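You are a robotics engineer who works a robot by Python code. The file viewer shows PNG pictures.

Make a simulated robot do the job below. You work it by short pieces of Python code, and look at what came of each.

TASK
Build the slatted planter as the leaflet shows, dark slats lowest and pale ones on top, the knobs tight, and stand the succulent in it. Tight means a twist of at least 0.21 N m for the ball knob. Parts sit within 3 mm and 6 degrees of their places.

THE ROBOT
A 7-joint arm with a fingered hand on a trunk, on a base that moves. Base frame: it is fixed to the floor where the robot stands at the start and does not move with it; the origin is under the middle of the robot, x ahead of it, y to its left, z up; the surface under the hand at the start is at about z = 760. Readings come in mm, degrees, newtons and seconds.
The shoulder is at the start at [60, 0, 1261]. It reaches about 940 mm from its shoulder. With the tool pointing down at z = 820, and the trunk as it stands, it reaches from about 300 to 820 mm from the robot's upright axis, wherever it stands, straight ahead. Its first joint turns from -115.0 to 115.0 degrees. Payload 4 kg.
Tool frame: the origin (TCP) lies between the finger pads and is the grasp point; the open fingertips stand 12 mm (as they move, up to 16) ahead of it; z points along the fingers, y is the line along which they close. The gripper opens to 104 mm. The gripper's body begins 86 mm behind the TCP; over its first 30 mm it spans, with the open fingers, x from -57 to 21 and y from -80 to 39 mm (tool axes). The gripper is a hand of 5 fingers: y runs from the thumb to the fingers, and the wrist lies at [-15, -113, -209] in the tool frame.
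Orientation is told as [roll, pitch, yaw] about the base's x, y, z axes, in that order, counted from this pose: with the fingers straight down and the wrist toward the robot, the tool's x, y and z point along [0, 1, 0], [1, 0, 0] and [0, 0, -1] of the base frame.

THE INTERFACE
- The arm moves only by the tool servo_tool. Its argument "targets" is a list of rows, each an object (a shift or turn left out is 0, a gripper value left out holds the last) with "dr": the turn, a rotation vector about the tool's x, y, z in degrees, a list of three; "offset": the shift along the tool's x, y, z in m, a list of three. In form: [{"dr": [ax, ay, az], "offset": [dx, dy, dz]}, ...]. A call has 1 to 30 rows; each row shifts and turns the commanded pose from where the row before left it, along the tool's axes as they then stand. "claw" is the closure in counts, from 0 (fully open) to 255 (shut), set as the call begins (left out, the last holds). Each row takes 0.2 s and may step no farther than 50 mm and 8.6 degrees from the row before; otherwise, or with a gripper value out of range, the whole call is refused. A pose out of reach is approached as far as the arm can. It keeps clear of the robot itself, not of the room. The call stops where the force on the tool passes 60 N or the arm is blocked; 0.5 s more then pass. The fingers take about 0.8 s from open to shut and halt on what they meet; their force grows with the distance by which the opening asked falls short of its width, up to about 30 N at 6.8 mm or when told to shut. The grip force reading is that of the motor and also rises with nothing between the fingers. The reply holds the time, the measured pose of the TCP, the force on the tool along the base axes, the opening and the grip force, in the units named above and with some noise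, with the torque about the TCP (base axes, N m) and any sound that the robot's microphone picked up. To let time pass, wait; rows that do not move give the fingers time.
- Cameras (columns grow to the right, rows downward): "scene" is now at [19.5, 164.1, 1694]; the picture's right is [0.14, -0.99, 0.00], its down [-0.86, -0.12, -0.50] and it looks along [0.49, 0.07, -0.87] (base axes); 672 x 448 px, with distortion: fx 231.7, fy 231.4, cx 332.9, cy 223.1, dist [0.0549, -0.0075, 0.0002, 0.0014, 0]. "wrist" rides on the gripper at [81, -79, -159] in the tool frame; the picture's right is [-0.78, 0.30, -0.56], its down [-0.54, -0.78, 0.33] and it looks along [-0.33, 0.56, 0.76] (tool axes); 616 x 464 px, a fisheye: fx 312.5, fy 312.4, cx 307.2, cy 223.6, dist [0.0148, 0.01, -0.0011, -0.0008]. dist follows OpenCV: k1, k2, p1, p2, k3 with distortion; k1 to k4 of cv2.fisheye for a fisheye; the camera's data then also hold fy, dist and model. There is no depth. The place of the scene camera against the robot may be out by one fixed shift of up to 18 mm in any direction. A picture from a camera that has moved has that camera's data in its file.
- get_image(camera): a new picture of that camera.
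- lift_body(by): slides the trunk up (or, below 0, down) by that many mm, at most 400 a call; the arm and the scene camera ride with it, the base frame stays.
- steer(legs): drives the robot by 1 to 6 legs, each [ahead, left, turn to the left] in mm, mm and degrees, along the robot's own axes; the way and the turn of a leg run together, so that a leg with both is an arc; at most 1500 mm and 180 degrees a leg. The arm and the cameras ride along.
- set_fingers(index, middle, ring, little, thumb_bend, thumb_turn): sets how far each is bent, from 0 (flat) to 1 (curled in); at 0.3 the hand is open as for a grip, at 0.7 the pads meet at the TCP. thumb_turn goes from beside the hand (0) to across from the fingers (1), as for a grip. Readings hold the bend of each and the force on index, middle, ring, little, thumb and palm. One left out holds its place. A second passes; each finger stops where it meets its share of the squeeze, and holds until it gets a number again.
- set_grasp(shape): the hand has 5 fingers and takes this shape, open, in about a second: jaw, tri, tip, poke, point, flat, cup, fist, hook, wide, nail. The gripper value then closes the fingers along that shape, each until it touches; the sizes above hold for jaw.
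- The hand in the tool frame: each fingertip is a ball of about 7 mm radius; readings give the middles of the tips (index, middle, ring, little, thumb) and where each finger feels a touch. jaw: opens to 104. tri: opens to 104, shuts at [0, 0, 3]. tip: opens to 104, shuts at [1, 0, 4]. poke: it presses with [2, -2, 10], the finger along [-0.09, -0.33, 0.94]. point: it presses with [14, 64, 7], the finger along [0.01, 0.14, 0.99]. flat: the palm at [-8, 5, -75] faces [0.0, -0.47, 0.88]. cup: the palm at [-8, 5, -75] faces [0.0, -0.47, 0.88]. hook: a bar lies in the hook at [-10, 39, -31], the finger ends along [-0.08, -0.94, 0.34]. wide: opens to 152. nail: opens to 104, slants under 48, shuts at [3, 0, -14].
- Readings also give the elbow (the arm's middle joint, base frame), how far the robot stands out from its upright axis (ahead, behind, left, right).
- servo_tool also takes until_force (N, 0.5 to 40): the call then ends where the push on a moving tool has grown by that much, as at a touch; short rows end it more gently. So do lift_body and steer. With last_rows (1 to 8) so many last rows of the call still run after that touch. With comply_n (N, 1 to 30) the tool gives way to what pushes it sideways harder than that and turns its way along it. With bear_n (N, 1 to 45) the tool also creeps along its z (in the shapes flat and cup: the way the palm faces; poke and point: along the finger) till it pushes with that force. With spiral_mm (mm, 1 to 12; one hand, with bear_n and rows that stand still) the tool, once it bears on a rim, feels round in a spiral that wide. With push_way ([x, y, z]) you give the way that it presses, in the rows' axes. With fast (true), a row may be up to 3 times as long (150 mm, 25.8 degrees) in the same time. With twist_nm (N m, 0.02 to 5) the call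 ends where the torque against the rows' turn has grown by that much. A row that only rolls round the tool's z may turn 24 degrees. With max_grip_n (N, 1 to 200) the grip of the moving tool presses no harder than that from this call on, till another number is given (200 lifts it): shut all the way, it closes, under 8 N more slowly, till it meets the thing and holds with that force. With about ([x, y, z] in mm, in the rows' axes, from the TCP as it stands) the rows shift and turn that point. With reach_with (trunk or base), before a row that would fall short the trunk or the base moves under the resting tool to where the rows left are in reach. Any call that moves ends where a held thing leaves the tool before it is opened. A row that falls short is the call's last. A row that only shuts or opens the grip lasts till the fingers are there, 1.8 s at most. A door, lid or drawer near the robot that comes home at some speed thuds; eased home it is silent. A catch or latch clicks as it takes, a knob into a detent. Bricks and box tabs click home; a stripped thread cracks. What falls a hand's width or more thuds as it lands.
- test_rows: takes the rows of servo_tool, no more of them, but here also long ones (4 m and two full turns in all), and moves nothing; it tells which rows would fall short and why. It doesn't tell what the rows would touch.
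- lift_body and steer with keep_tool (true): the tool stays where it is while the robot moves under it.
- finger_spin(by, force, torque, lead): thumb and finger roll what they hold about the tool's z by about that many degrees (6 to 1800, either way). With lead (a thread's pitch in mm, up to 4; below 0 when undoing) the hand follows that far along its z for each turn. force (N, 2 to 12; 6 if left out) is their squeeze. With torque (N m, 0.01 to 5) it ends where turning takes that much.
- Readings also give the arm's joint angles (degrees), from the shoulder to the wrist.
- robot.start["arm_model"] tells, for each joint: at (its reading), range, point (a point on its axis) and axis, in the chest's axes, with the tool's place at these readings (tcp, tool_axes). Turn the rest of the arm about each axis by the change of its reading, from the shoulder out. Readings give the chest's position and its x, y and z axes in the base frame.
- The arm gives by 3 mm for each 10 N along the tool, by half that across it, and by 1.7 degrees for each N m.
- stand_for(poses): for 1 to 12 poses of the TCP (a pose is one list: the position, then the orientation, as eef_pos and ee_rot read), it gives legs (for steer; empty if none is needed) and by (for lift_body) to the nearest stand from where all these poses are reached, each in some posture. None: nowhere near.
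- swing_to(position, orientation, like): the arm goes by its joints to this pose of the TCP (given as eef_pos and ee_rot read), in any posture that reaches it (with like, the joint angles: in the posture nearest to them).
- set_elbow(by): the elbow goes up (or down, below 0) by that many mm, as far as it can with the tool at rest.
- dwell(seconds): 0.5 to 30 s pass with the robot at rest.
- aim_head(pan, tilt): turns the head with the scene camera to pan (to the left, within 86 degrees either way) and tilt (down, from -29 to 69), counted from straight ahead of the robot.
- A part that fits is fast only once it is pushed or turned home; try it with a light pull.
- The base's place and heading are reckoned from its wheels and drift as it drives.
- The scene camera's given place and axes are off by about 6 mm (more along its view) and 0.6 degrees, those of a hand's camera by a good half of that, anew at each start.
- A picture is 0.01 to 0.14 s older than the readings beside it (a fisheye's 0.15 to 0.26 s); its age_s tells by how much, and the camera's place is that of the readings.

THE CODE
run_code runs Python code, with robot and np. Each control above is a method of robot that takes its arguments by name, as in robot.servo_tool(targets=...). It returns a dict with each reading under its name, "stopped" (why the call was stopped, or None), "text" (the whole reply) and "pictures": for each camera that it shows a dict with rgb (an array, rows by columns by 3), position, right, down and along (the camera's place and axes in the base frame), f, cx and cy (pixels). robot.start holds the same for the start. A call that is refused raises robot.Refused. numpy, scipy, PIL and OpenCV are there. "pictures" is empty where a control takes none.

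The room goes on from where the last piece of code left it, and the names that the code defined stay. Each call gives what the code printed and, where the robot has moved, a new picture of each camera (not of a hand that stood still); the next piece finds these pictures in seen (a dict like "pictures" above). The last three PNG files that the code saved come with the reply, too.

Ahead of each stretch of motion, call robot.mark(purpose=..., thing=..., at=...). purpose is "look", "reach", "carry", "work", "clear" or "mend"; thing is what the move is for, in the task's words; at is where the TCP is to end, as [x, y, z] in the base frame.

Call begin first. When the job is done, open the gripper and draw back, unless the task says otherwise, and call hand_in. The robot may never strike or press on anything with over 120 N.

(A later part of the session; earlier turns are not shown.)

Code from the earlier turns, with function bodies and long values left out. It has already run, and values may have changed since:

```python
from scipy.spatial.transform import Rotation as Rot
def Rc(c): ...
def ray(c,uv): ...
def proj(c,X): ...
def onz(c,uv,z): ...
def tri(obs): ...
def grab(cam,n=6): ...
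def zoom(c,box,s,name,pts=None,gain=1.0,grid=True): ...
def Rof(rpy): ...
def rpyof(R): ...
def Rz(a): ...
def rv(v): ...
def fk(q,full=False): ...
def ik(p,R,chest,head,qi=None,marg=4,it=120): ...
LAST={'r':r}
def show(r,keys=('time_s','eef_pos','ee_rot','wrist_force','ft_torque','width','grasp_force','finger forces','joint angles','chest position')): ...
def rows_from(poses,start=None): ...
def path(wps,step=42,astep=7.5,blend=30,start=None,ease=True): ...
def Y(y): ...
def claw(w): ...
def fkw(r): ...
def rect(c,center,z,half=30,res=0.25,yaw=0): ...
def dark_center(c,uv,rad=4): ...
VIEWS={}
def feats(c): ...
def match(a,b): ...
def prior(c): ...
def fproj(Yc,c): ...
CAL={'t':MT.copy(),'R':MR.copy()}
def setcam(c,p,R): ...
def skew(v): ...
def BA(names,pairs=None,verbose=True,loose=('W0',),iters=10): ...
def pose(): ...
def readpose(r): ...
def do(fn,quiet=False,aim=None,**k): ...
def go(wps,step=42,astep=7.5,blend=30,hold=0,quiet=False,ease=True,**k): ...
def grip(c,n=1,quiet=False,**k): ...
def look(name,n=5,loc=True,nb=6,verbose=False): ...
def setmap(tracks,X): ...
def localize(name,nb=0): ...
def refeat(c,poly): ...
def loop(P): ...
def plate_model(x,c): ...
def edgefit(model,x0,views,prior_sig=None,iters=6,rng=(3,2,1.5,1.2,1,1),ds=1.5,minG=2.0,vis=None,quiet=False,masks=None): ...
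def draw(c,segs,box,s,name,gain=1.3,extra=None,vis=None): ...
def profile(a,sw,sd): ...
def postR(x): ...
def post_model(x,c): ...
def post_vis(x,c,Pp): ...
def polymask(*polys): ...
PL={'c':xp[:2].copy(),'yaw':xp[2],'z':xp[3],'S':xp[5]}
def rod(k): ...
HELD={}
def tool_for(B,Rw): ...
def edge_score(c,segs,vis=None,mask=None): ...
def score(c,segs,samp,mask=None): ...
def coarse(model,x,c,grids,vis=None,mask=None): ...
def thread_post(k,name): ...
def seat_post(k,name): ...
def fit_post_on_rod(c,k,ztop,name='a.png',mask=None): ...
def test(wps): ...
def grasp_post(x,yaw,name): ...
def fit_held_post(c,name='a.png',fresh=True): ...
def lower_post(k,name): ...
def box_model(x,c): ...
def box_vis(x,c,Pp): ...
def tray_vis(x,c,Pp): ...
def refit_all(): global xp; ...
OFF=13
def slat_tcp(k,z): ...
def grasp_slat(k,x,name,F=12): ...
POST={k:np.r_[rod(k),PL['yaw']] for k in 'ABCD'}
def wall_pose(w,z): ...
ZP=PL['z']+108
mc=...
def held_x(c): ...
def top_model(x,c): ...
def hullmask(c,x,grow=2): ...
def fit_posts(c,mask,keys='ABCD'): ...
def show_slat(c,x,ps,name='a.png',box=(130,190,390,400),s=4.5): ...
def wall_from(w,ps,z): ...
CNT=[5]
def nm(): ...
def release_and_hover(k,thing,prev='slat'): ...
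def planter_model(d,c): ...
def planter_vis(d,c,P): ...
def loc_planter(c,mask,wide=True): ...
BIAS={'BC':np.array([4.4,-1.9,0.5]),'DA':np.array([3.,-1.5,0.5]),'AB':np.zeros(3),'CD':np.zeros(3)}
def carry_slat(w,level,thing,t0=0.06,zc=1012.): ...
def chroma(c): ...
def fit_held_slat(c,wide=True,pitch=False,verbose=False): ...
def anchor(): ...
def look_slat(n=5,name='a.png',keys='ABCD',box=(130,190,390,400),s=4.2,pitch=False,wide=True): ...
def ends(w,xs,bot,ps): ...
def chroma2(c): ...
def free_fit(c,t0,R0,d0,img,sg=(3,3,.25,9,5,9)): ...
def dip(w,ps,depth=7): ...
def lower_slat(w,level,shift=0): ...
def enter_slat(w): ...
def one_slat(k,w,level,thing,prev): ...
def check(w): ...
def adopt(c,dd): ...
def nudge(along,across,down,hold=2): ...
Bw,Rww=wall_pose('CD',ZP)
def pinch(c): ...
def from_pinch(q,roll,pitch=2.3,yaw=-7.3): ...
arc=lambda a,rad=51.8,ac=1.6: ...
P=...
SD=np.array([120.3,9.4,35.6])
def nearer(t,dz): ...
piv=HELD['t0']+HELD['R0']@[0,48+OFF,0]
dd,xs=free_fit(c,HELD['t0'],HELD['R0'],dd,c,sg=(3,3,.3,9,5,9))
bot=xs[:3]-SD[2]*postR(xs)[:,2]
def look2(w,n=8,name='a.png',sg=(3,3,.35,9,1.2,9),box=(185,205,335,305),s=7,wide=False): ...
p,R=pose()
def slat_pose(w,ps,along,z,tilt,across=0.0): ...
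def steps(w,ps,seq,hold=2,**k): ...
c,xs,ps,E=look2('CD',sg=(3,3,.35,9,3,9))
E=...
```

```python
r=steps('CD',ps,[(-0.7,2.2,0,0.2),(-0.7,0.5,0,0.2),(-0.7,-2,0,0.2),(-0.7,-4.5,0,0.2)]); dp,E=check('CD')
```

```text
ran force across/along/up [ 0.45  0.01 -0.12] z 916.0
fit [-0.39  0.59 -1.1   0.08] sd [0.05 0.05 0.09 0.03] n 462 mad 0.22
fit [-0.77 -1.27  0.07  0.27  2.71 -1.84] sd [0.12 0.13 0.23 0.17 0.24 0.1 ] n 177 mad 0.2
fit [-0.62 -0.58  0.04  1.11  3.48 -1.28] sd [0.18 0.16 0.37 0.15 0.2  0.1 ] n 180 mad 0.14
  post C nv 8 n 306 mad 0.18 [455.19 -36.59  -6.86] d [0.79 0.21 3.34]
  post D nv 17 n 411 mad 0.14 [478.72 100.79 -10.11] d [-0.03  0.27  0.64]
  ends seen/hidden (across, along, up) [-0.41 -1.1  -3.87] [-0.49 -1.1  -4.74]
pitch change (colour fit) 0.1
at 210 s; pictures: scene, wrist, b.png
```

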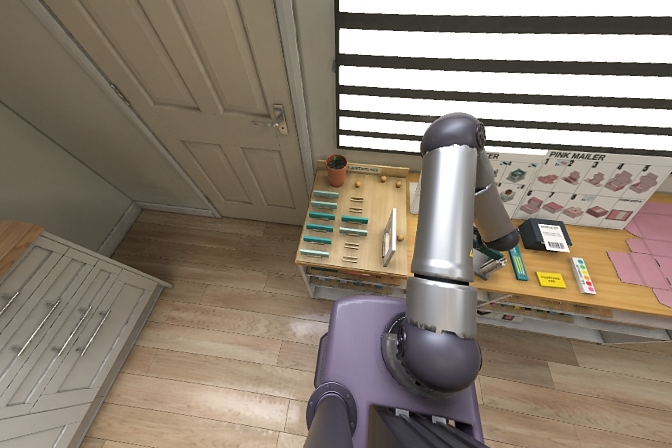

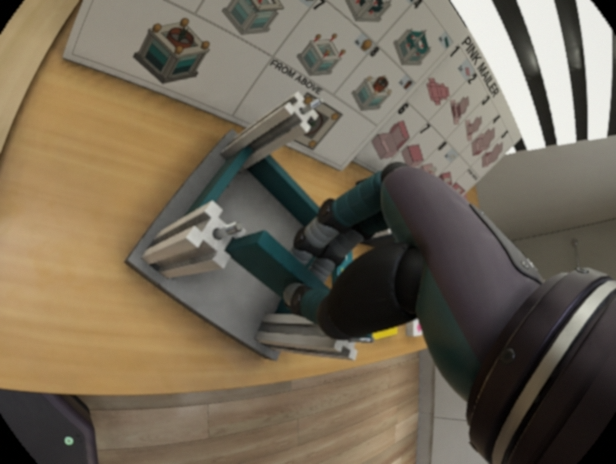

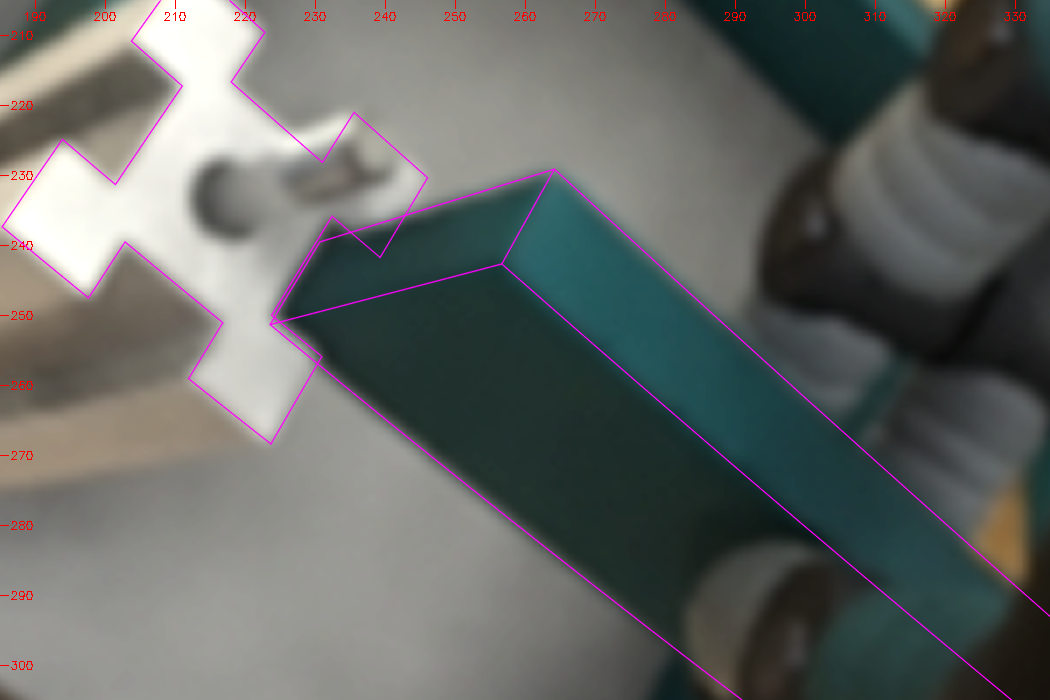

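```python
robot.mark(purpose="carry",thing="dark slat",at=[472,46,813])
p,R=pose(); sh=Rww@[0.3,0.3,0]
r=go([(p+sh+[0,0,-6],R),(p+sh+[0,0,-36],R)],step=5,blend=1,ease=False,until_force=2.5)
if r['stopped'] is None:
    p,R=pose(); pc=p+R@[0,-1,3.5]; e=rpyof(R); R2=Rof([-1.5,e[1],e[2]]); zt=PL['z']+(pc[2]-(p+R@HELD['b'])[2])-3.5
    P=lambda z,R_:(np.r_[pc[:2],z]-R_@[0,-1,3.5],R_)
    r=go([P(pc[2]-15,R2),P(zt,R2)],step=8,astep=2.5,blend=2,ease=False,until_force=6)
    c=look(nm(),n=4,loc=False); zoom(c,(100,130,400,400),3.5,'a.png',gain=1.3)
```

```text
stopped: None | time_s 212.1 | eef_pos [473.9, 46.3, 880.0] | ee_rot [-11.3, 1.1, -6.8] | wrist_force [-0.2, -0.3, -0.7] | ft_torque [-0.01, -0.03, 0.0] | width 4.5 | grasp_force 12.1 | finger forces [6.1, 4.9, 0.1, 0.1, 11.6, 0.1] | joint angles [1.3, 75.4, -43.1, 106.6, -32.9, -36.9, 53.2] | chest position [-46.0, 191.7, 1265.7]
   + ['touch: [[9.5, 3.6, 3.8], [-9.3, 2.7, 3.2], -, -, [-0.2, -5.4, 3.0]]', "joints allow a turn about the tool's z of: [200.0, -340.0]"]
stopped: stopped in row 11: the force on the tool changed by as much as was asked; the commanded pose now lies on the row's line, as far along as the tool got | time_s 216.0 | eef_pos [474.3, 45.4, 813.7] | ee_rot [-1.5, 1.4, -6.7] | wrist_force [-1.2, -0.7, 1.0] | ft_torque [-0.09, 0.03, -0.02] | width 4.5 | grasp_force 12.2 | finger forces [6.0, 5.3, 0.0, 0.1, 12.4, 0.0] | joint angles [11.3, 82.8, -37.1, 98.4, -35.2, -43.6, 55.6] | chest position [-46.9, 192.3, 1263.5]
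   + ['touch: [[9.7, 4.4, 4.1], [-8.7, 3.0, 3.7], -, -, [0.6, -6.7, 3.7]]', "joints allow a turn about the tool's z of: [200.0, -330.0]", "stopped in row 11: the force on the tool changed by as much as was asked; the commanded pose now lies on the row's line, as far along as the tool got"]
at 216 s; pictures: scene, wrist, a.png
```

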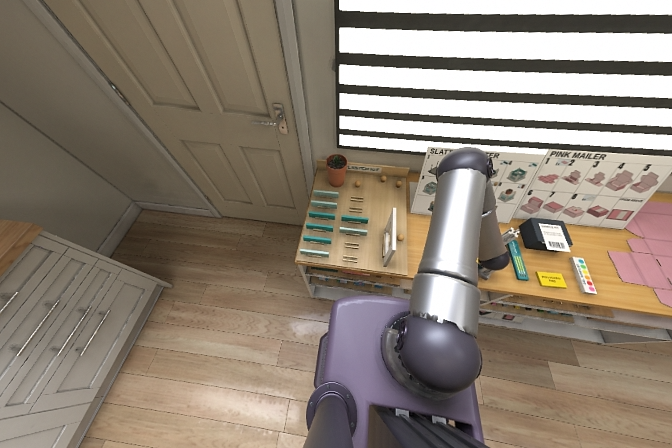

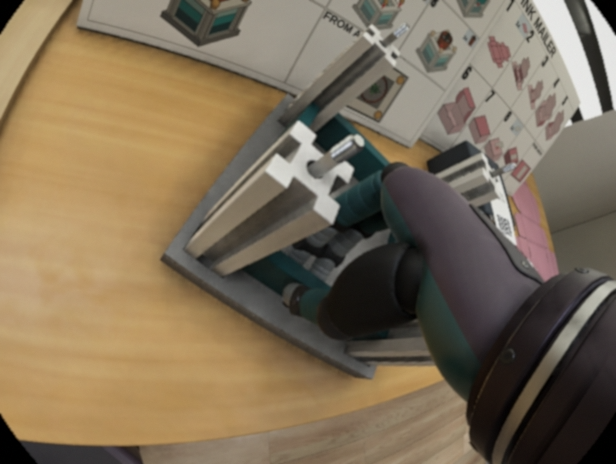

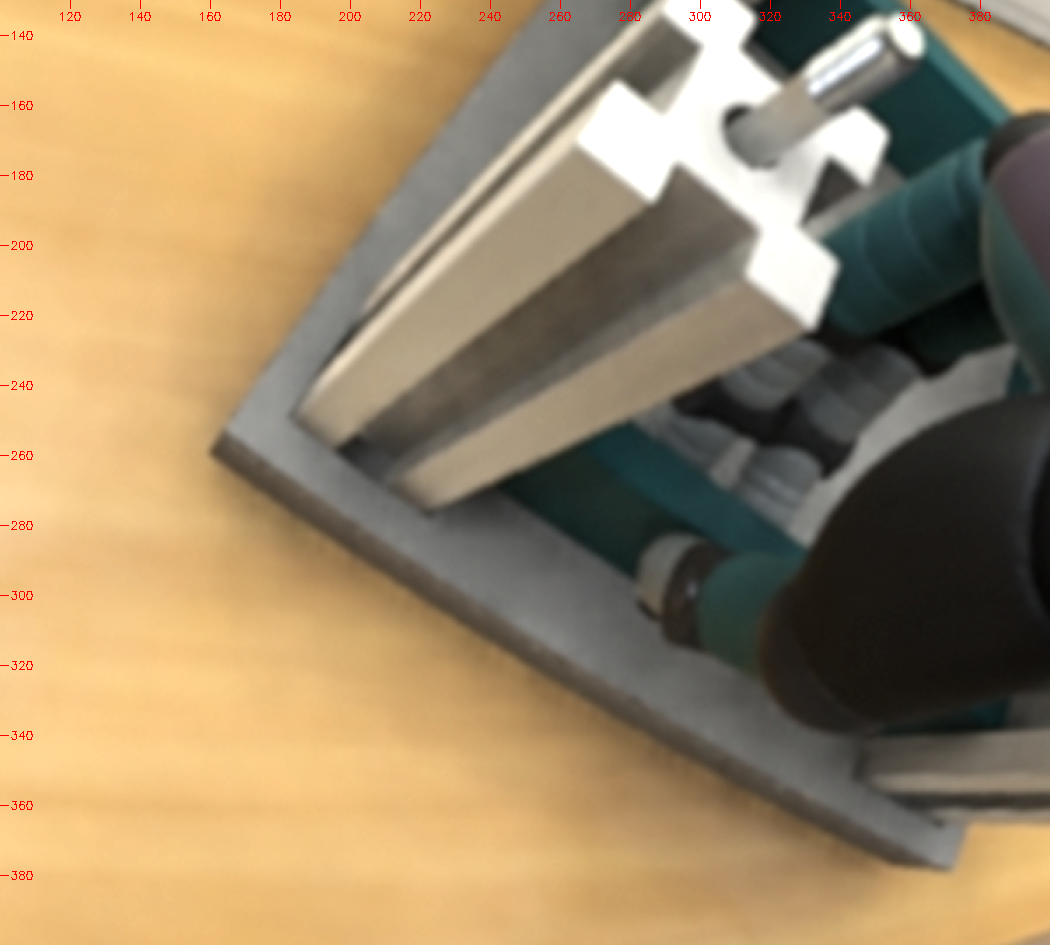

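```python
def carry_slat(w,level,thing,t0=0.06,zc=1012.):
    robot.mark(purpose="carry",thing=thing,at=tool_for(*wall_pose(w,PL['z']+36*level))[0].round(1).tolist())
    p,R=pose(); q,Rq=tool_for(*wall_pose(w,ZP+26)); q=q+BIAS[w]; y0=rpyof(R)[2]; y1=rpyof(Rq)[2]; yy=lambda t:Y(y0+(y1-y0)*t)
    a=np.r_[p[:2],zc]; b=np.r_[q[:2],zc-8]
    r=go([(p+[0,0,70],R),(a+(b-a)*t0,yy(0.1)),(a+(b-a)*0.9,yy(0.92)),(q+[0,0,22],Rq),(q,Rq)],blend=50,step=45,astep=8.2,quiet=True)
    assert r['stopped'] is None and 2<r['width']<12, r['text']
    return look2(w,n=6,name='c.png',wide=True)
AL,AC=-0.3,0.1
def enter_slat(w,ps):
    go([slat_pose(w,ps,AL,3.5,0,AC)],step=12,hold=1,quiet=True)
    for i in range(3):
        c,xs,ps,E=look2(w,n=6); err=max(np.abs(E[:,0]-AC).max(),np.abs(E[:,1]-AL).max())
        if HELD['n']<90 or err>4: return None,None
        if err<0.8: break
        if i<2: steps(w,ps,[(AL,max(2.2,min(3.0,E[:,2].mean())),0,AC)],hold=1)
    z0=min(E[:,2].mean(),2.4)
    r=steps(w,ps,[(AL,z0,0,AC),(AL,0.7,0,AC),(AL,-2,0,AC),(AL,-5,0,AC)]); dp,E=check(w)
    return r,dp
def lower_slat(w,level):
    zb=PL['z']+35.6*level
    p,R=pose(); dz=zb-4-(p+R@HELD['b'])[2]
    r=go([(p+[0,0,dz],R)],step=8,ease=False,until_force=3.5)
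    c=look(nm(),n=3,loc=False); zz=(c['tp']+c['tR']@HELD['b'])[2]-BIAS[w][2]; print('rest z wanted',round(zb,1),'is',zz.round(1))
    return r,zz-zb
def one_slat(k,w,level,thing,prev):
    x=release_and_hover(k,thing,prev)
    r=grasp_slat(k,x,nm()); 
    piv=HELD['top']+HELD['R']@[0,30,0]; HELD['top']=HELD['top']+[0,0,-2.0]; HELD['b']=HELD['top']-SD[2]*HELD['R'][:,2]; anchor()
    assert 2<r['width']<12
    c,xs,ps,E=carry_slat(w,level,thing)
    assert HELD['n']>90
    r,dp=enter_slat(w,ps)
    if r is not None and abs(dp)<1.3 and np.abs(LAST['F']).max()<1.3: return lower_slat(w,level)
    print('NOT LOWERED'); return r,None
_ef=edgefit
def free_fit(c,t0,R0,d0,img,sg=(3,3,.25,9,5,9)):
    p,R=c['tp'],c['tR']; t0=p+R@t0; Rb=R@R0
    def tox(d):
        Rw=Rb@rv([d[4],0,0])@rv([0,d[3],0])@Rz(d[5]); yaw=np.degrees(np.arctan2(Rw[1,0],Rw[0,0])); tl=np.degrees(Rot.from_matrix(Rw@Rz(yaw).T).as_rotvec())
        piv=np.array([0,OFF,-11.]); return np.array([*(t0+Rb@(piv+d[:3])-Rw@piv),tl[0],tl[1],yaw,*SD])
    d=edgefit(lambda d,c:box_model(tox(d),c),d0,[img],prior_sig=sg,vis=lambda d,c,P:box_vis(tox(d),c,P),masks=[mc],iters=6,rng=(2,2,1.5,1.5,1.2,1.2),minG=1.5,quiet=True)
    print('  rgb' if img is c else '  chroma',d,len(LAST['e']),np.median(np.abs(LAST['e'])).round(2))
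    return d,tox(d)
BIAS['CD']=np.array([0,0.5,0.])
r,e=one_slat('R2','AB',1,'middle slat','dark slat')
```

```text
stopped: None | time_s 223.3 | eef_pos [439.3, 523.6, 836.9] | ee_rot [-0.4, 0.0, 18.8] | wrist_force [0.5, 0.6, -0.4] | ft_torque [-0.03, -0.01, -0.01] | width 30.4 | grasp_force 0.1 | finger forces [0.1, 0.0, 0.1, 0.1, 0.0, 0.0] | joint angles [-47.0, 77.6, -33.5, 95.7, -18.5, -19.8, 66.2] | chest position [-47.1, 194.6, 1262.9]
   + ["joints allow a turn about the tool's z of: [160.0, -360.0]"]
S38 n 44 inl 21 tcp [438.46 522.36 837.05] [-0.4   0.01 18.7 ] corr [-0.35 -0.46 -0.59  0.02  0.01  0.02]
fit [440.11 509.92 807.51   0.4   -0.06  18.87 120.2    9.34  35.57] sd [0.15 0.09 0.29 0.24 0.09 0.14 0.1  0.04 0.1 ] n 157 mad 0.1
stored [440.46 509.99 807.5 ]
colour of top [ 44 105 105]
S39 n 33 inl 17 tcp [434.47 522.8  800.97] [ 0.01  0.1  18.7 ] corr [ 0.04 -0.2  -0.19  0.01  0.    0.01]
slat top in tool [-14.13   1.16  -6.71]
stopped: None | time_s 227.2 | eef_pos [436.3, 522.5, 801.8] | ee_rot [0.1, 0.0, 18.7] | wrist_force [1.6, 0.8, -0.7] | ft_torque [0.01, -0.05, -0.02] | width 4.3 | grasp_force 11.7 | finger forces [7.8, 4.6, 0.1, 0.0, 10.9, 0.0] | joint angles [-47.9, 83.6, -34.2, 92.5, -15.9, -21.7, 68.0] | chest position [-48.3, 193.9, 1261.8]
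   + ['mean force: [0.74, 0.25, 0.19]', 'touch: [[9.2, 5.1, 5.2], [-9.5, 5.1, 4.2], -, -, [0.6, -5.3, 2.4]]', "joints allow a turn about the tool's z of: [160.0, -240.0]"]
[[9.4, 10.1, 5.4], [-8.5, 9.7, 4.0], [-25.2, -7.2, -61.4], [-35.8, -7.5, -66.9], [-0.3, -9.9, 3.0]]
fit [0.77 0.1  0.35 0.07] sd [0.04 0.04 0.1  0.02] n 429 mad 0.22
slat n 169 mad 0.08 dev [-2.06  1.03 -0.   -2.71 -0.42  2.66] bottom [602.59   7.55 920.34] tilt/yaw [-0.77 -2.76 -7.61]
  chroma [-2.08  1.03  0.13 -2.94 -1.81  2.17] 169 0.16
  rgb [-2.07  1.07  0.06 -2.71 -1.7   2.11] 172 0.07
  post A nv 18 n 260 mad 0.19 [616.22  75.96 -10.77] d [ 0.03 -0.23  0.32]
  post B nv 8 n 226 mad 0.19 [591.4  -61.24  -9.73] d [0.25 0.44 0.  ]
  ends seen/hidden (across, along, up) [-3.63 -0.6  23.65] [ 0.88 -0.47 27.12]
fit [ 1.2  -0.37  0.19  0.02] sd [0.05 0.04 0.11 0.02] n 382 mad 0.2
  chroma [-2.14  0.95  0.13 -2.84 -1.66  2.28] 161 0.16
  rgb [-2.08  1.31  0.04 -2.77 -0.37  2.77] 165 0.11
  post A nv 15 n 237 mad 0.19 [616.22  75.96 -10.87] d [ 0.02 -0.23  0.21]
  post B nv 7 n 161 mad 0.12 [591.7  -61.14  -9.78] d [ 0.54  0.54 -0.05]
  ends seen/hidden (across, along, up) [-1.23  1.27  5.33] [-0.14  1.3   2.77]
ran force across/along/up [0.44 0.38 0.5 ] z 924.9
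fit [ 1.58 -0.6  -0.13 -0.12] sd [0.05 0.04 0.1  0.03] n 366 mad 0.34
  chroma [-2.14  0.88  0.11 -2.83 -1.28  2.41] 159 0.13
  rgb [-2.07  0.88  0.07 -2.78 -1.61  2.21] 163 0.11
  post A nv 16 n 279 mad 0.18 [616.21  76.14 -10.24] d [ 0.02 -0.04  0.85]
  post B nv 6 n 157 mad 0.16 [591.65 -61.74  -9.45] d [ 0.5  -0.06  0.28]
  ends seen/hidden (across, along, up) [-0.65 -0.41  2.73] [-0.89 -0.38  5.1 ]
ran force across/along/up [-0.72  0.07 -1.1 ] z 924.4
fit [ 0.91 -0.25  0.33 -0.1 ] sd [0.05 0.04 0.11 0.03] n 381 mad 0.32
  chroma [-2.13  0.95  0.12 -2.87 -1.67  2.28] 159 0.14
  rgb [-2.08  0.92  0.09 -2.77 -1.78  2.16] 159 0.09
  post A nv 17 n 264 mad 0.14 [616.23  75.94 -10.36] d [ 0.04 -0.25  0.73]
  post B nv 7 n 160 mad 0.15 [591.79 -60.72  -9.19] d [0.63 0.96 0.54]
  ends seen/hidden (across, along, up) [ 1.24 -0.28  1.85] [ 0.53 -0.27  2.67]
ran force across/along/up [ 0.08 -0.11 -0.17] z 917.7
fit [ 1.78 -0.33  1.03  0.06] sd [0.04 0.03 0.11 0.02] n 376 mad 0.21
  chroma [-2.3   0.96  0.15 -2.17 -3.11  1.56] 174 0.2
  rgb [-2.25  1.05  0.19 -2.07 -1.8   2.16] 175 0.12
  post A nv 15 n 247 mad 0.18 [616.22  76.06 -10.64] d [ 0.03 -0.12  0.44]
  post B nv 7 n 174 mad 0.2 [591.73 -60.32  -9.6 ] d [0.58 1.36 0.13]
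  ends seen/hidden (across, along, up) [ 0.81  0.12 -5.57] [ 0.97  0.12 -5.65]
pitch change (colour fit) -1.4
NOT LOWERED
at 236 s; pictures: scene, wrist, c.png, a.png, b.png
```

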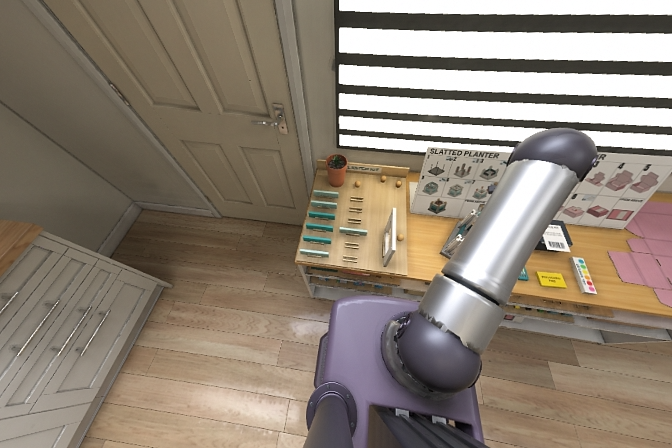

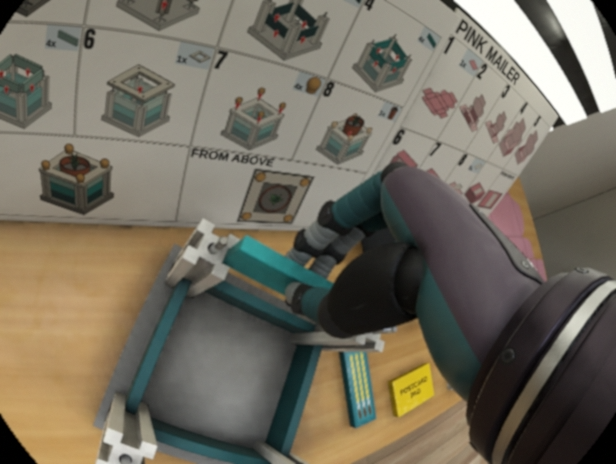

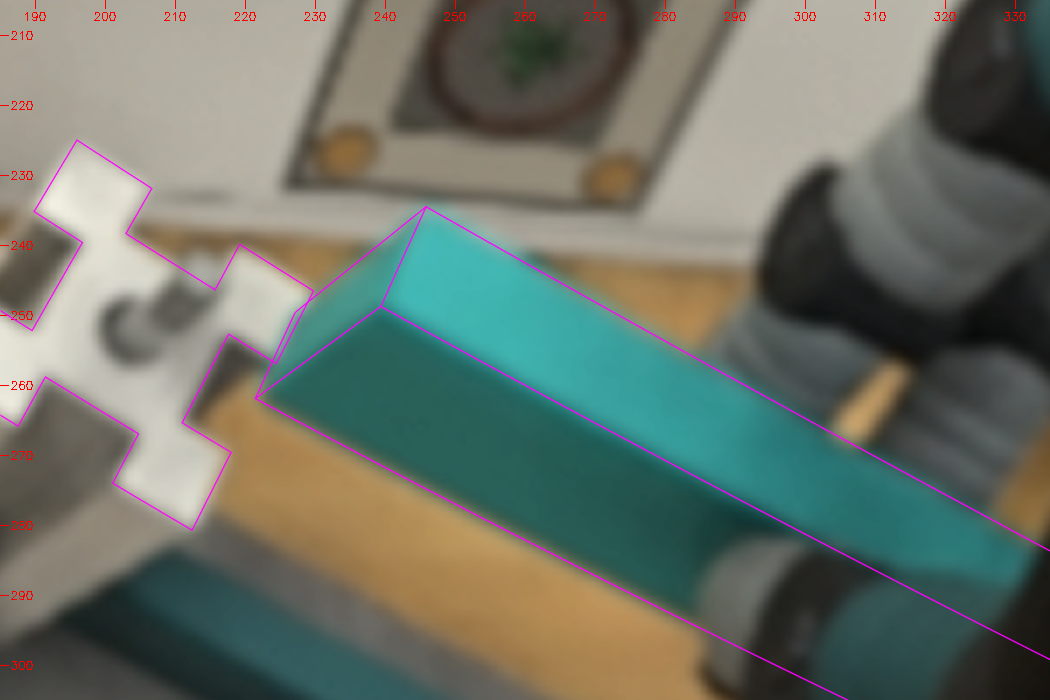

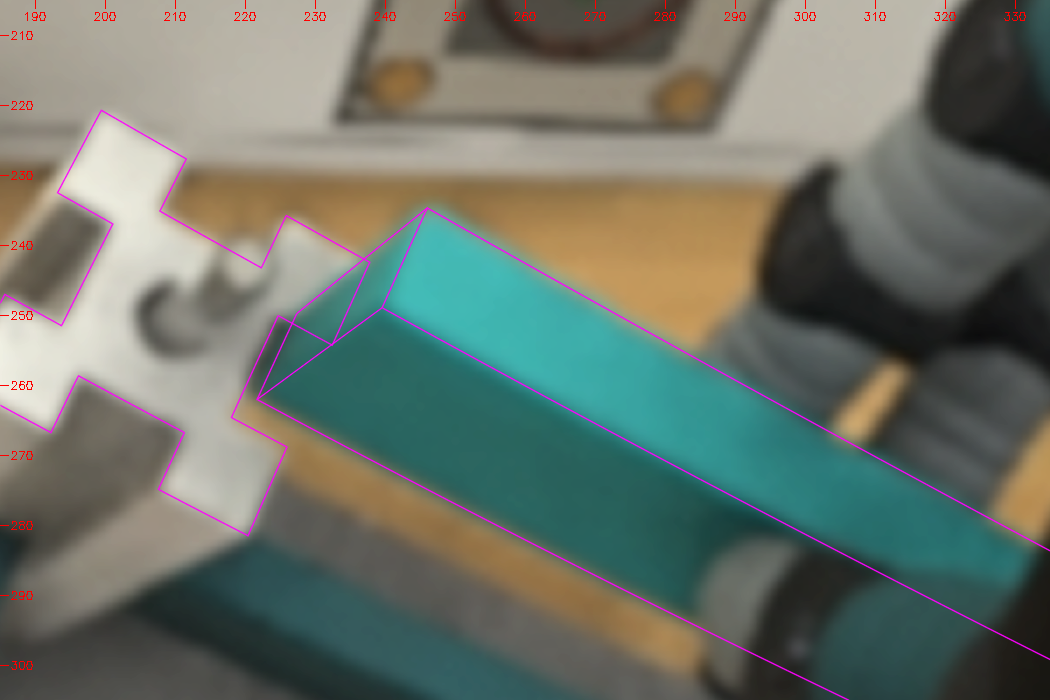

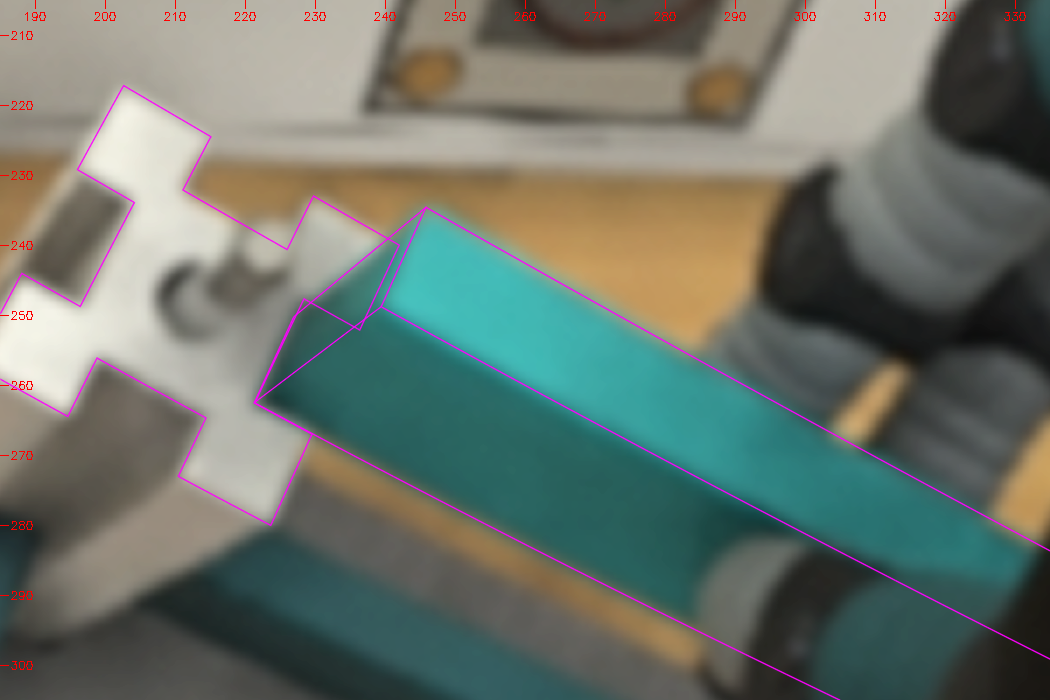

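```python
r,e=lower_slat('AB',1)
def check(w):
    sv=dict(HELD); c,xs,ps,E=look2(w,n=5,name='b.png',sg=(3,3,.4,9,3,9)); dd=HELD['d']-sv['d']; dp=dd[4]
    print('change in hand: pitch',round(dp,1),'yaw',round(dd[5],1))
    for k in ('top','R','b','d','cp'): HELD[k]=sv[k]
    return dp,E
def enter_slat(w,ps):
    anchor()
    go([slat_pose(w,ps,AL,3.5,0,AC)],step=12,hold=1,quiet=True)
    for i in range(3):
        c,xs,ps,E=look2(w,n=6,sg=(3,3,.2,9,.25,9)); err=max(np.abs(E[:,0]-AC).max(),np.abs(E[:,1]-AL).max())
        if HELD['n']<90 or err>4: return None,None
        if err<1.0: break
        if i<2: steps(w,ps,[(AL,max(2.2,min(3.0,E[:,2].mean())),0,AC)],hold=1)
    z0=min(E[:,2].mean(),2.4)
    r=steps(w,ps,[(AL,z0,0,AC),(AL,0.7,0,AC),(AL,-2,0,AC),(AL,-5,0,AC)]); dp,E=check(w)
    return r,dp
def one_slat(k,w,level,thing,prev):
    x=release_and_hover(k,thing,prev)
    r=grasp_slat(k,x,nm()); 
    HELD['top']=HELD['top']+[0,0,-2.0]; HELD['b']=HELD['top']-SD[2]*HELD['R'][:,2]; anchor()
    assert 2<r['width']<12
    c,xs,ps,E=carry_slat(w,level,thing)
    assert HELD['n']>90
    r,dp=enter_slat(w,ps)
    if r is not None and abs(dp)<1.6 and np.abs(LAST['F']).max()<1.3: return lower_slat(w,level)
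    print('NOT LOWERED'); return r,None
POST['B'][:2]=[591.55,-61.2]; POST['A'][:2]=[616.2,76.0]
```

```text
stopped: stopped in row 9: the force on the tool changed by as much as was asked; the commanded pose now lies on the row's line, as far along as the tool got | time_s 240.0 | eef_pos [610.6, 20.1, 849.2] | ee_rot [1.8, 3.2, -12.5] | wrist_force [0.5, -0.6, 1.8] | ft_torque [-0.04, 0.01, -0.02] | width 4.6 | grasp_force 12.1 | finger forces [7.6, 4.5, 0.0, 0.1, 12.3, 0.1] | joint angles [30.9, 75.7, -14.6, 71.6, -82.6, -14.9, 88.9] | chest position [-46.2, 191.8, 1264.2]
   + ['touch: [[9.5, 4.3, 4.0], [-8.5, 4.8, 3.9], -, -, [-0.2, -6.4, 2.7]]', "joints allow a turn about the tool's z of: [110.0, -80.0]", "stopped in row 9: the force on the tool changed by as much as was asked; the commanded pose now lies on the row's line, as far along as the tool got"]
rest z wanted 822.9 is 822.5
at 240 s; pictures: scene, wrist
```

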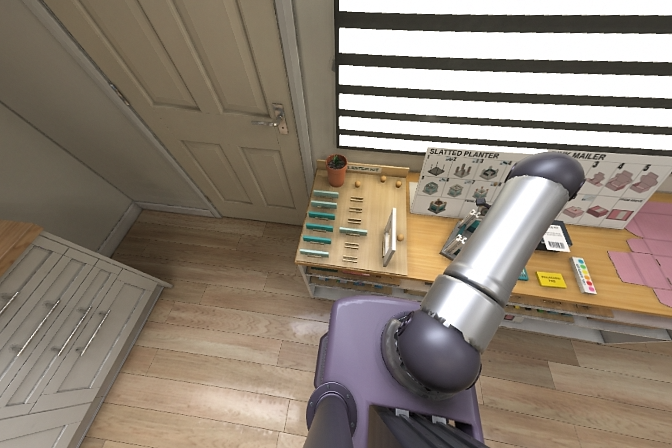

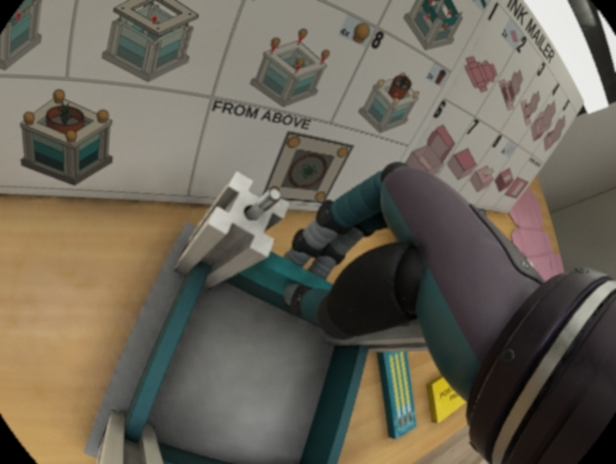

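```python
r,e=one_slat('L2','BC',1,'middle slat','middle slat')
```

```text
stopped: None | time_s 247.8 | eef_pos [387.5, 666.2, 838.7] | ee_rot [-0.3, -0.1, 18.9] | wrist_force [0.1, 0.7, 0.4] | ft_torque [-0.02, -0.02, 0.02] | width 31.3 | grasp_force 0.0 | finger forces [0.0, 0.0, 0.0, 0.0, 0.0, 0.0] | joint angles [-58.7, 79.4, -31.9, 81.1, -14.9, -0.3, 73.3] | chest position [-47.3, 194.8, 1262.9]
   + ["joints allow a turn about the tool's z of: [100.0, -150.0]"]
S46 n 10 inl 8 tcp [387.33 665.32 838.93] [-0.28 -0.17 18.77] corr [-0.07 -0.17 -0.03  0.    0.    0.01]
fit [392.9  651.63 807.57   0.52  -0.02  19.02 120.2    9.35  35.59] sd [0.15 0.09 0.29 0.24 0.09 0.14 0.1  0.04 0.1 ] n 161 mad 0.11
stored [392.34 652.25 807.5 ]
colour of top [ 47 114 113]
S47 n 10 inl 4 tcp [389.06 661.64 799.91] [ 0.07  0.08 19.18] corr [ 0.01 -0.23  0.21 -0.01 -0.01  0.01]
slat top in tool [-11.23  -0.02  -7.77]
stopped: None | time_s 250.8 | eef_pos [388.9, 662.7, 800.0] | ee_rot [0.0, 0.0, 19.2] | wrist_force [1.9, 0.3, -0.2] | ft_torque [0.02, -0.01, 0.02] | width 6.9 | grasp_force 11.7 | finger forces [5.2, 3.3, 0.0, 0.1, 6.8, 0.0] | joint angles [-58.2, 85.4, -32.3, 77.3, -12.9, -2.3, 74.0] | chest position [-47.1, 194.8, 1262.9]
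   + ['mean force: [0.47, 0.01, 0.48]', 'touch: [[9.2, 4.1, 5.3], [-9.2, 3.5, 5.4], -, -, [-0.3, -7.1, 1.8]]', "joints allow a turn about the tool's z of: [90.0, -140.0]"]
[[9.3, 9.8, 4.1], [-9.0, 9.0, 3.7], [-24.2, -7.0, -57.2], [-36.2, -7.5, -63.1], [-0.1, -12.0, 2.8]]
fit [ 5.02 -0.34  0.38  0.06] sd [0.03 0.04 0.09 0.02] n 426 mad 0.29
slat n 142 mad 0.14 dev [ 2.4   2.67 -0.   10.72 -0.    2.53] bottom [524.67 -48.19 917.4 ] tilt/yaw [ 10.72  -1.81 -97.73]
  chroma [ 2.39  2.76  0.01 10.82 -0.04  2.6 ] 142 0.15
  rgb [ 2.39  2.97 -0.02 10.75 -0.53  2.32] 152 0.14
  post B nv 18 n 255 mad 0.16 [591.52 -61.26 -10.62] d [-0.03 -0.06 -0.89]
  post C nv 8 n 229 mad 0.15 [454.46 -37.77 -10.05] d [ 0.06 -0.97  0.15]
  ends seen/hidden (across, along, up) [-3.84  1.46 21.96] [ 0.49  1.53 22.43]
fit [ 4.88 -1.18  0.48  0.  ] sd [0.04 0.05 0.09 0.03] n 349 mad 0.48
  chroma [ 0.08 -0.14  0.01  0.07 -1.43 -0.79] 125 0.14
  rgb [ 0.03 -0.04  0.    0.14 -0.01  0.12] 136 0.17
  post B nv 17 n 332 mad 0.21 [591.68 -61.15 -10.86] d [ 0.13  0.05 -1.12]
  post C nv 7 n 306 mad 0.22 [454.46 -37.65  -9.12] d [ 0.06 -0.85  1.08]
  ends seen/hidden (across, along, up) [-0.11 -1.03  6.01] [ 0.32 -1.03  5.9 ]
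ran force across/along/up [-0.11 -0.08  2.86] z 915.7
fit [ 5.22 -0.97  0.87  0.03] sd [0.05 0.06 0.09 0.04] n 287 mad 0.52
  chroma [ 0.19 -0.47  0.01  0.48 -0.59  1.68] 128 0.15
  rgb [ 0.12 -0.15 -0.    0.56 -0.55  1.71] 137 0.11
  post B nv 15 n 326 mad 0.22 [591.71 -61.3  -10.71] d [ 0.16 -0.1  -0.98]
  post C nv 5 n 307 mad 0.2 [455.82 -37.16  -8.66] d [ 1.42 -0.36  1.54]
  ends seen/hidden (across, along, up) [-0.19 -0.47 -5.09] [ 2.67 -0.44 -3.97]
change in hand: pitch -0.5 yaw 1.6
NOT LOWERED
at 259 s; pictures: scene, wrist, c.png, a.png, b.png
```

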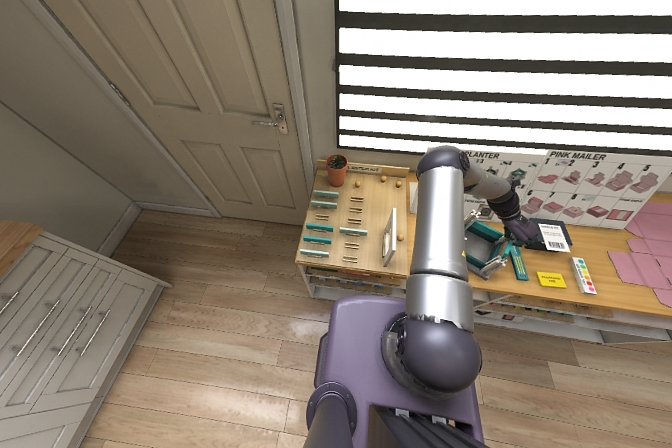

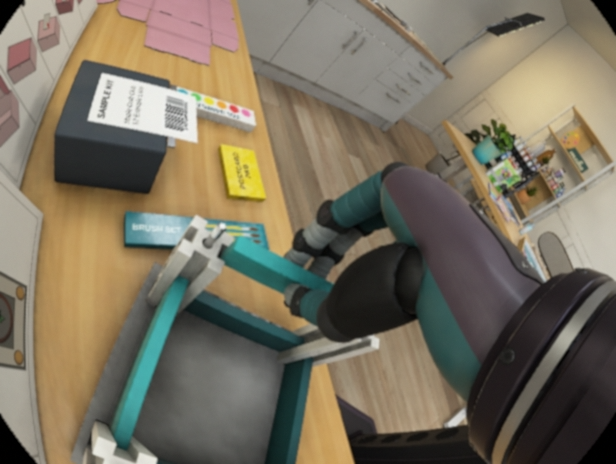

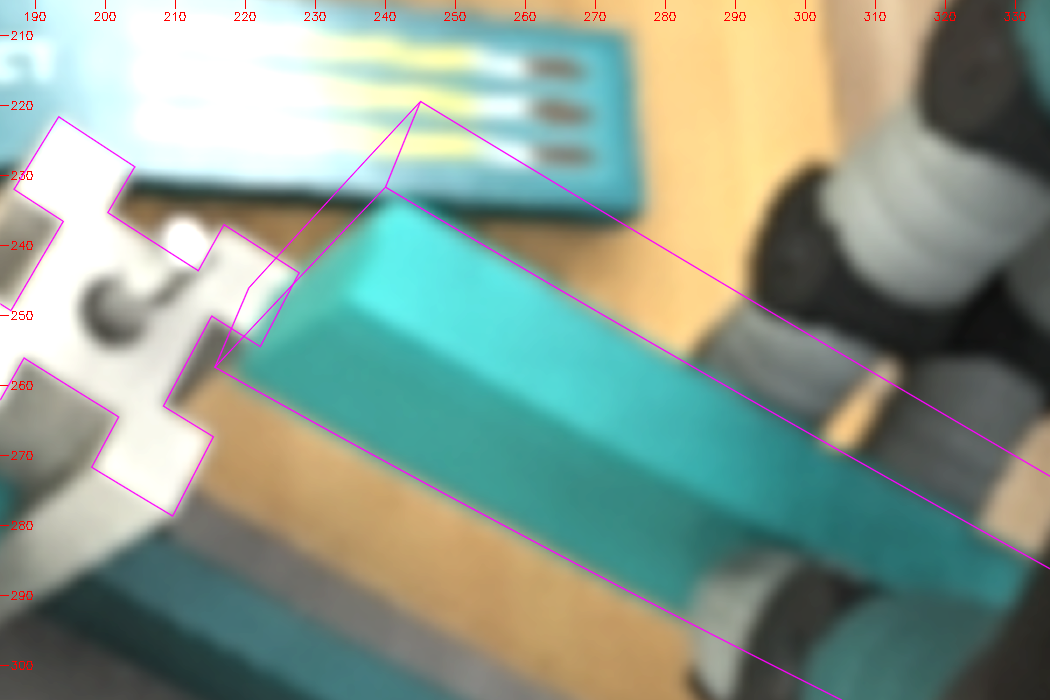

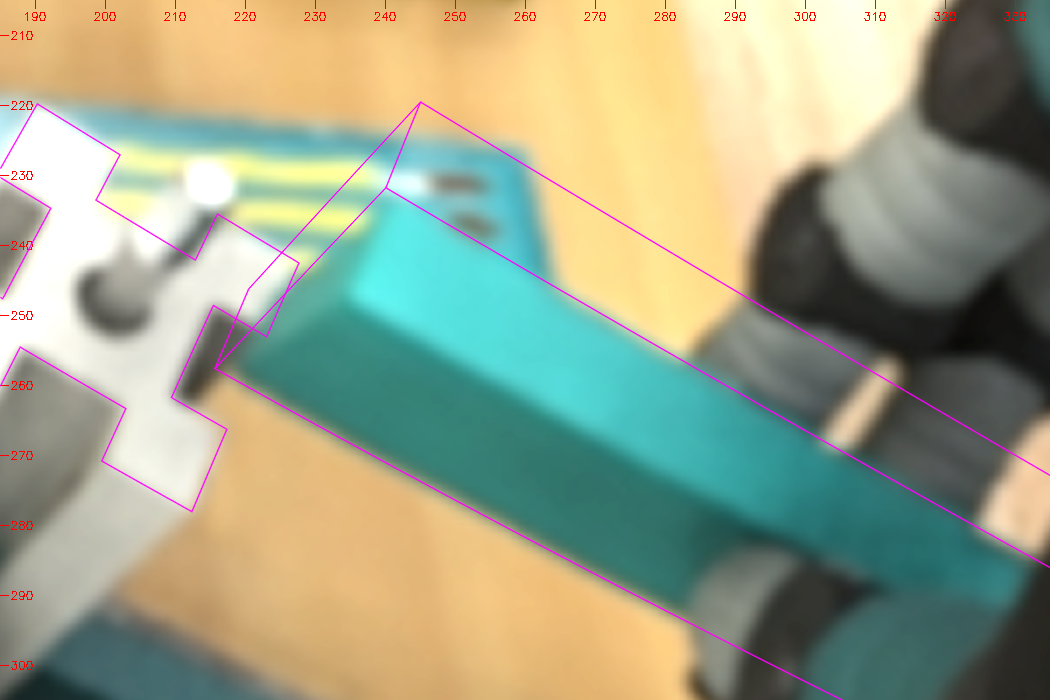

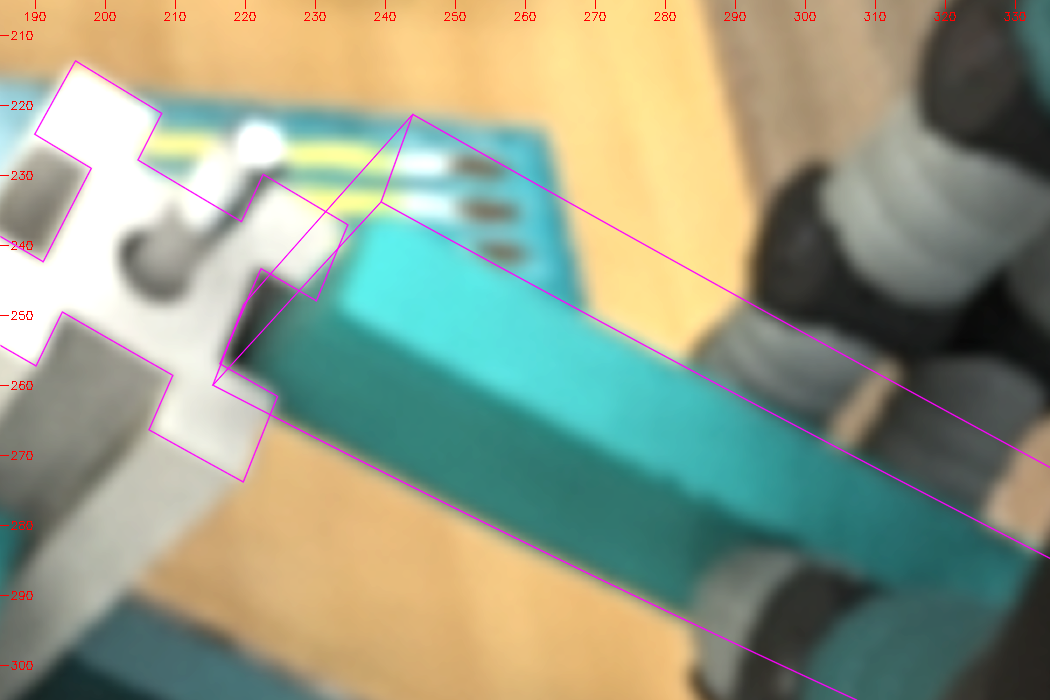

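```python
robot.mark(purpose="mend",thing="middle slat",at=(pose()[0]+[0,0,14]).round(1).tolist())
p,R=pose(); r=go([(p+[0,0,14],R)],step=8,hold=1)
def wide_fit(c,pitch=False):
    p,R=c['tp'],c['tR']; t0=p+R@HELD['t0']; Rb=R@HELD['R0']
    def tox(d):
        Rw=Rb@rv([d[4],0,0])@rv([0,d[3],0])@Rz(d[5]); yaw=np.degrees(np.arctan2(Rw[1,0],Rw[0,0])); tl=np.degrees(Rot.from_matrix(Rw@Rz(yaw).T).as_rotvec())
        piv=np.array([0,OFF,-11.]); return np.array([*(t0+Rb@(piv+d[:3])-Rw@piv),tl[0],tl[1],yaw,*SD])
    mod=lambda d,c:box_model(tox(d),c); vis=lambda d,c,P:box_vis(tox(d),c,P)
    g=[(0,np.arange(-2,2.1,.8)),(1,[-1,0,1]),(3,np.arange(-4,4.1,2)),(5,np.arange(-5,5.1,1))]+([(4,np.arange(-6,6.1,2))] if pitch else [])
    d=coarse(mod,[-1.6,0,0,-1.5,0,0],c,g,vis,mc); print('  coarse',d); return d
def look2(w,n=8,name='a.png',sg=(3,3,.35,9,1.2,9),box=(185,205,335,305),s=7,wide=False,c=None):
    if c is None: c=look(nm(),n=n,loc=False); d=loc_planter(c,mc*hullmask(c,held_x(c),4)); BIAS[w]=d[:3].copy()
    d0=HELD['d'].copy(); d0[2]=0
    if wide: d0=wide_fit(c,wide=='pitch')
    dd,xs=free_fit(c,HELD['t0'],HELD['R0'],d0,c,sg=sg); Rw=postR(xs); bot=xs[:3]-SD[2]*Rw[:,2]; p,R=c['tp'],c['tR']
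    HELD.update(top=R.T@(xs[:3]-p),R=R.T@Rw,b=R.T@(bot-p),n=len(LAST['e']),d=dd,cp=0)
    ps=fit_posts(c,mc*hullmask(c,xs),w); ps={k:v for k,v in ps.items() if np.linalg.norm(v[:2]-POST[k][:2])<1.0}; E=ends(w,xs,bot,ps)
    if name: show_slat(c,xs,ps,name=name,box=box,s=s)
    return c,xs,ps,E
c47=VIEWS['S47']; HELD.update(top=np.array([-11.23,0,-9.77]),R=c47['tR'].T@Rz(19.0)); anchor()
print('hover picture'); look2('BC',c=VIEWS['S48'],wide=True,name='c.png')
c,xs,ps,E=look2('BC',wide='pitch',sg=(3,3,.35,9,3,9))
```

```text
stopped: None | time_s 260.0 | eef_pos [537.7, -50.2, 930.0] | ee_rot [0.6, -11.0, -102.7] | wrist_force [0.2, 0.7, -0.3] | ft_torque [0.01, -0.01, 0.0] | width 6.3 | grasp_force 11.6 | finger forces [6.0, 6.0, 0.0, 0.0, 11.9, 0.0] | joint angles [4.1, 81.9, -48.5, 69.9, 1.9, 45.3, 101.3] | chest position [-45.6, 192.1, 1263.7]
   + ['touch: [[8.8, 3.4, 3.9], [-9.3, 3.8, 3.0], -, -, [0.3, -6.1, 2.7]]', "joints allow a turn about the tool's z of: [80.0, -230.0]"]
hover picture
  coarse [-3.6  1.   0.  -5.5  0.   2. ]
  rgb [-3.71  1.1   0.16 -5.26 -1.03  1.89] 173 0.14
  post B nv 18 n 259 mad 0.16 [591.52 -61.27 -10.58] d [-0.03 -0.07 -0.85]
  post C nv 8 n 229 mad 0.15 [454.46 -37.77 -10.05] d [ 0.06 -0.97  0.15]
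  ends seen/hidden (across, along, up) [-2.83 -0.63 20.91] [ 0.76 -0.55 23.7 ]
fit [ 5.32 -1.1   2.78 -0.27] sd [0.04 0.08 0.14 0.03] n 303 mad 0.29
  coarse [-3.6  1.   0.  -3.5 -2.   2. ]
  rgb [-3.46  1.13 -0.02 -4.32 -2.15  1.79] 167 0.08
  post B nv 18 n 311 mad 0.22 [591.63 -61.21 -10.8 ] d [ 0.08 -0.01 -1.07]
  post C nv 8 n 310 mad 0.2 [456.04 -37.81  -8.84] d [ 1.64 -1.01  1.36]
  ends seen/hidden (across, along, up) [ 2.75 -1.83  4.2 ] [ 1.14 -1.74  8.62]
at 260 s; pictures: scene, wrist, c.png, a.png
```

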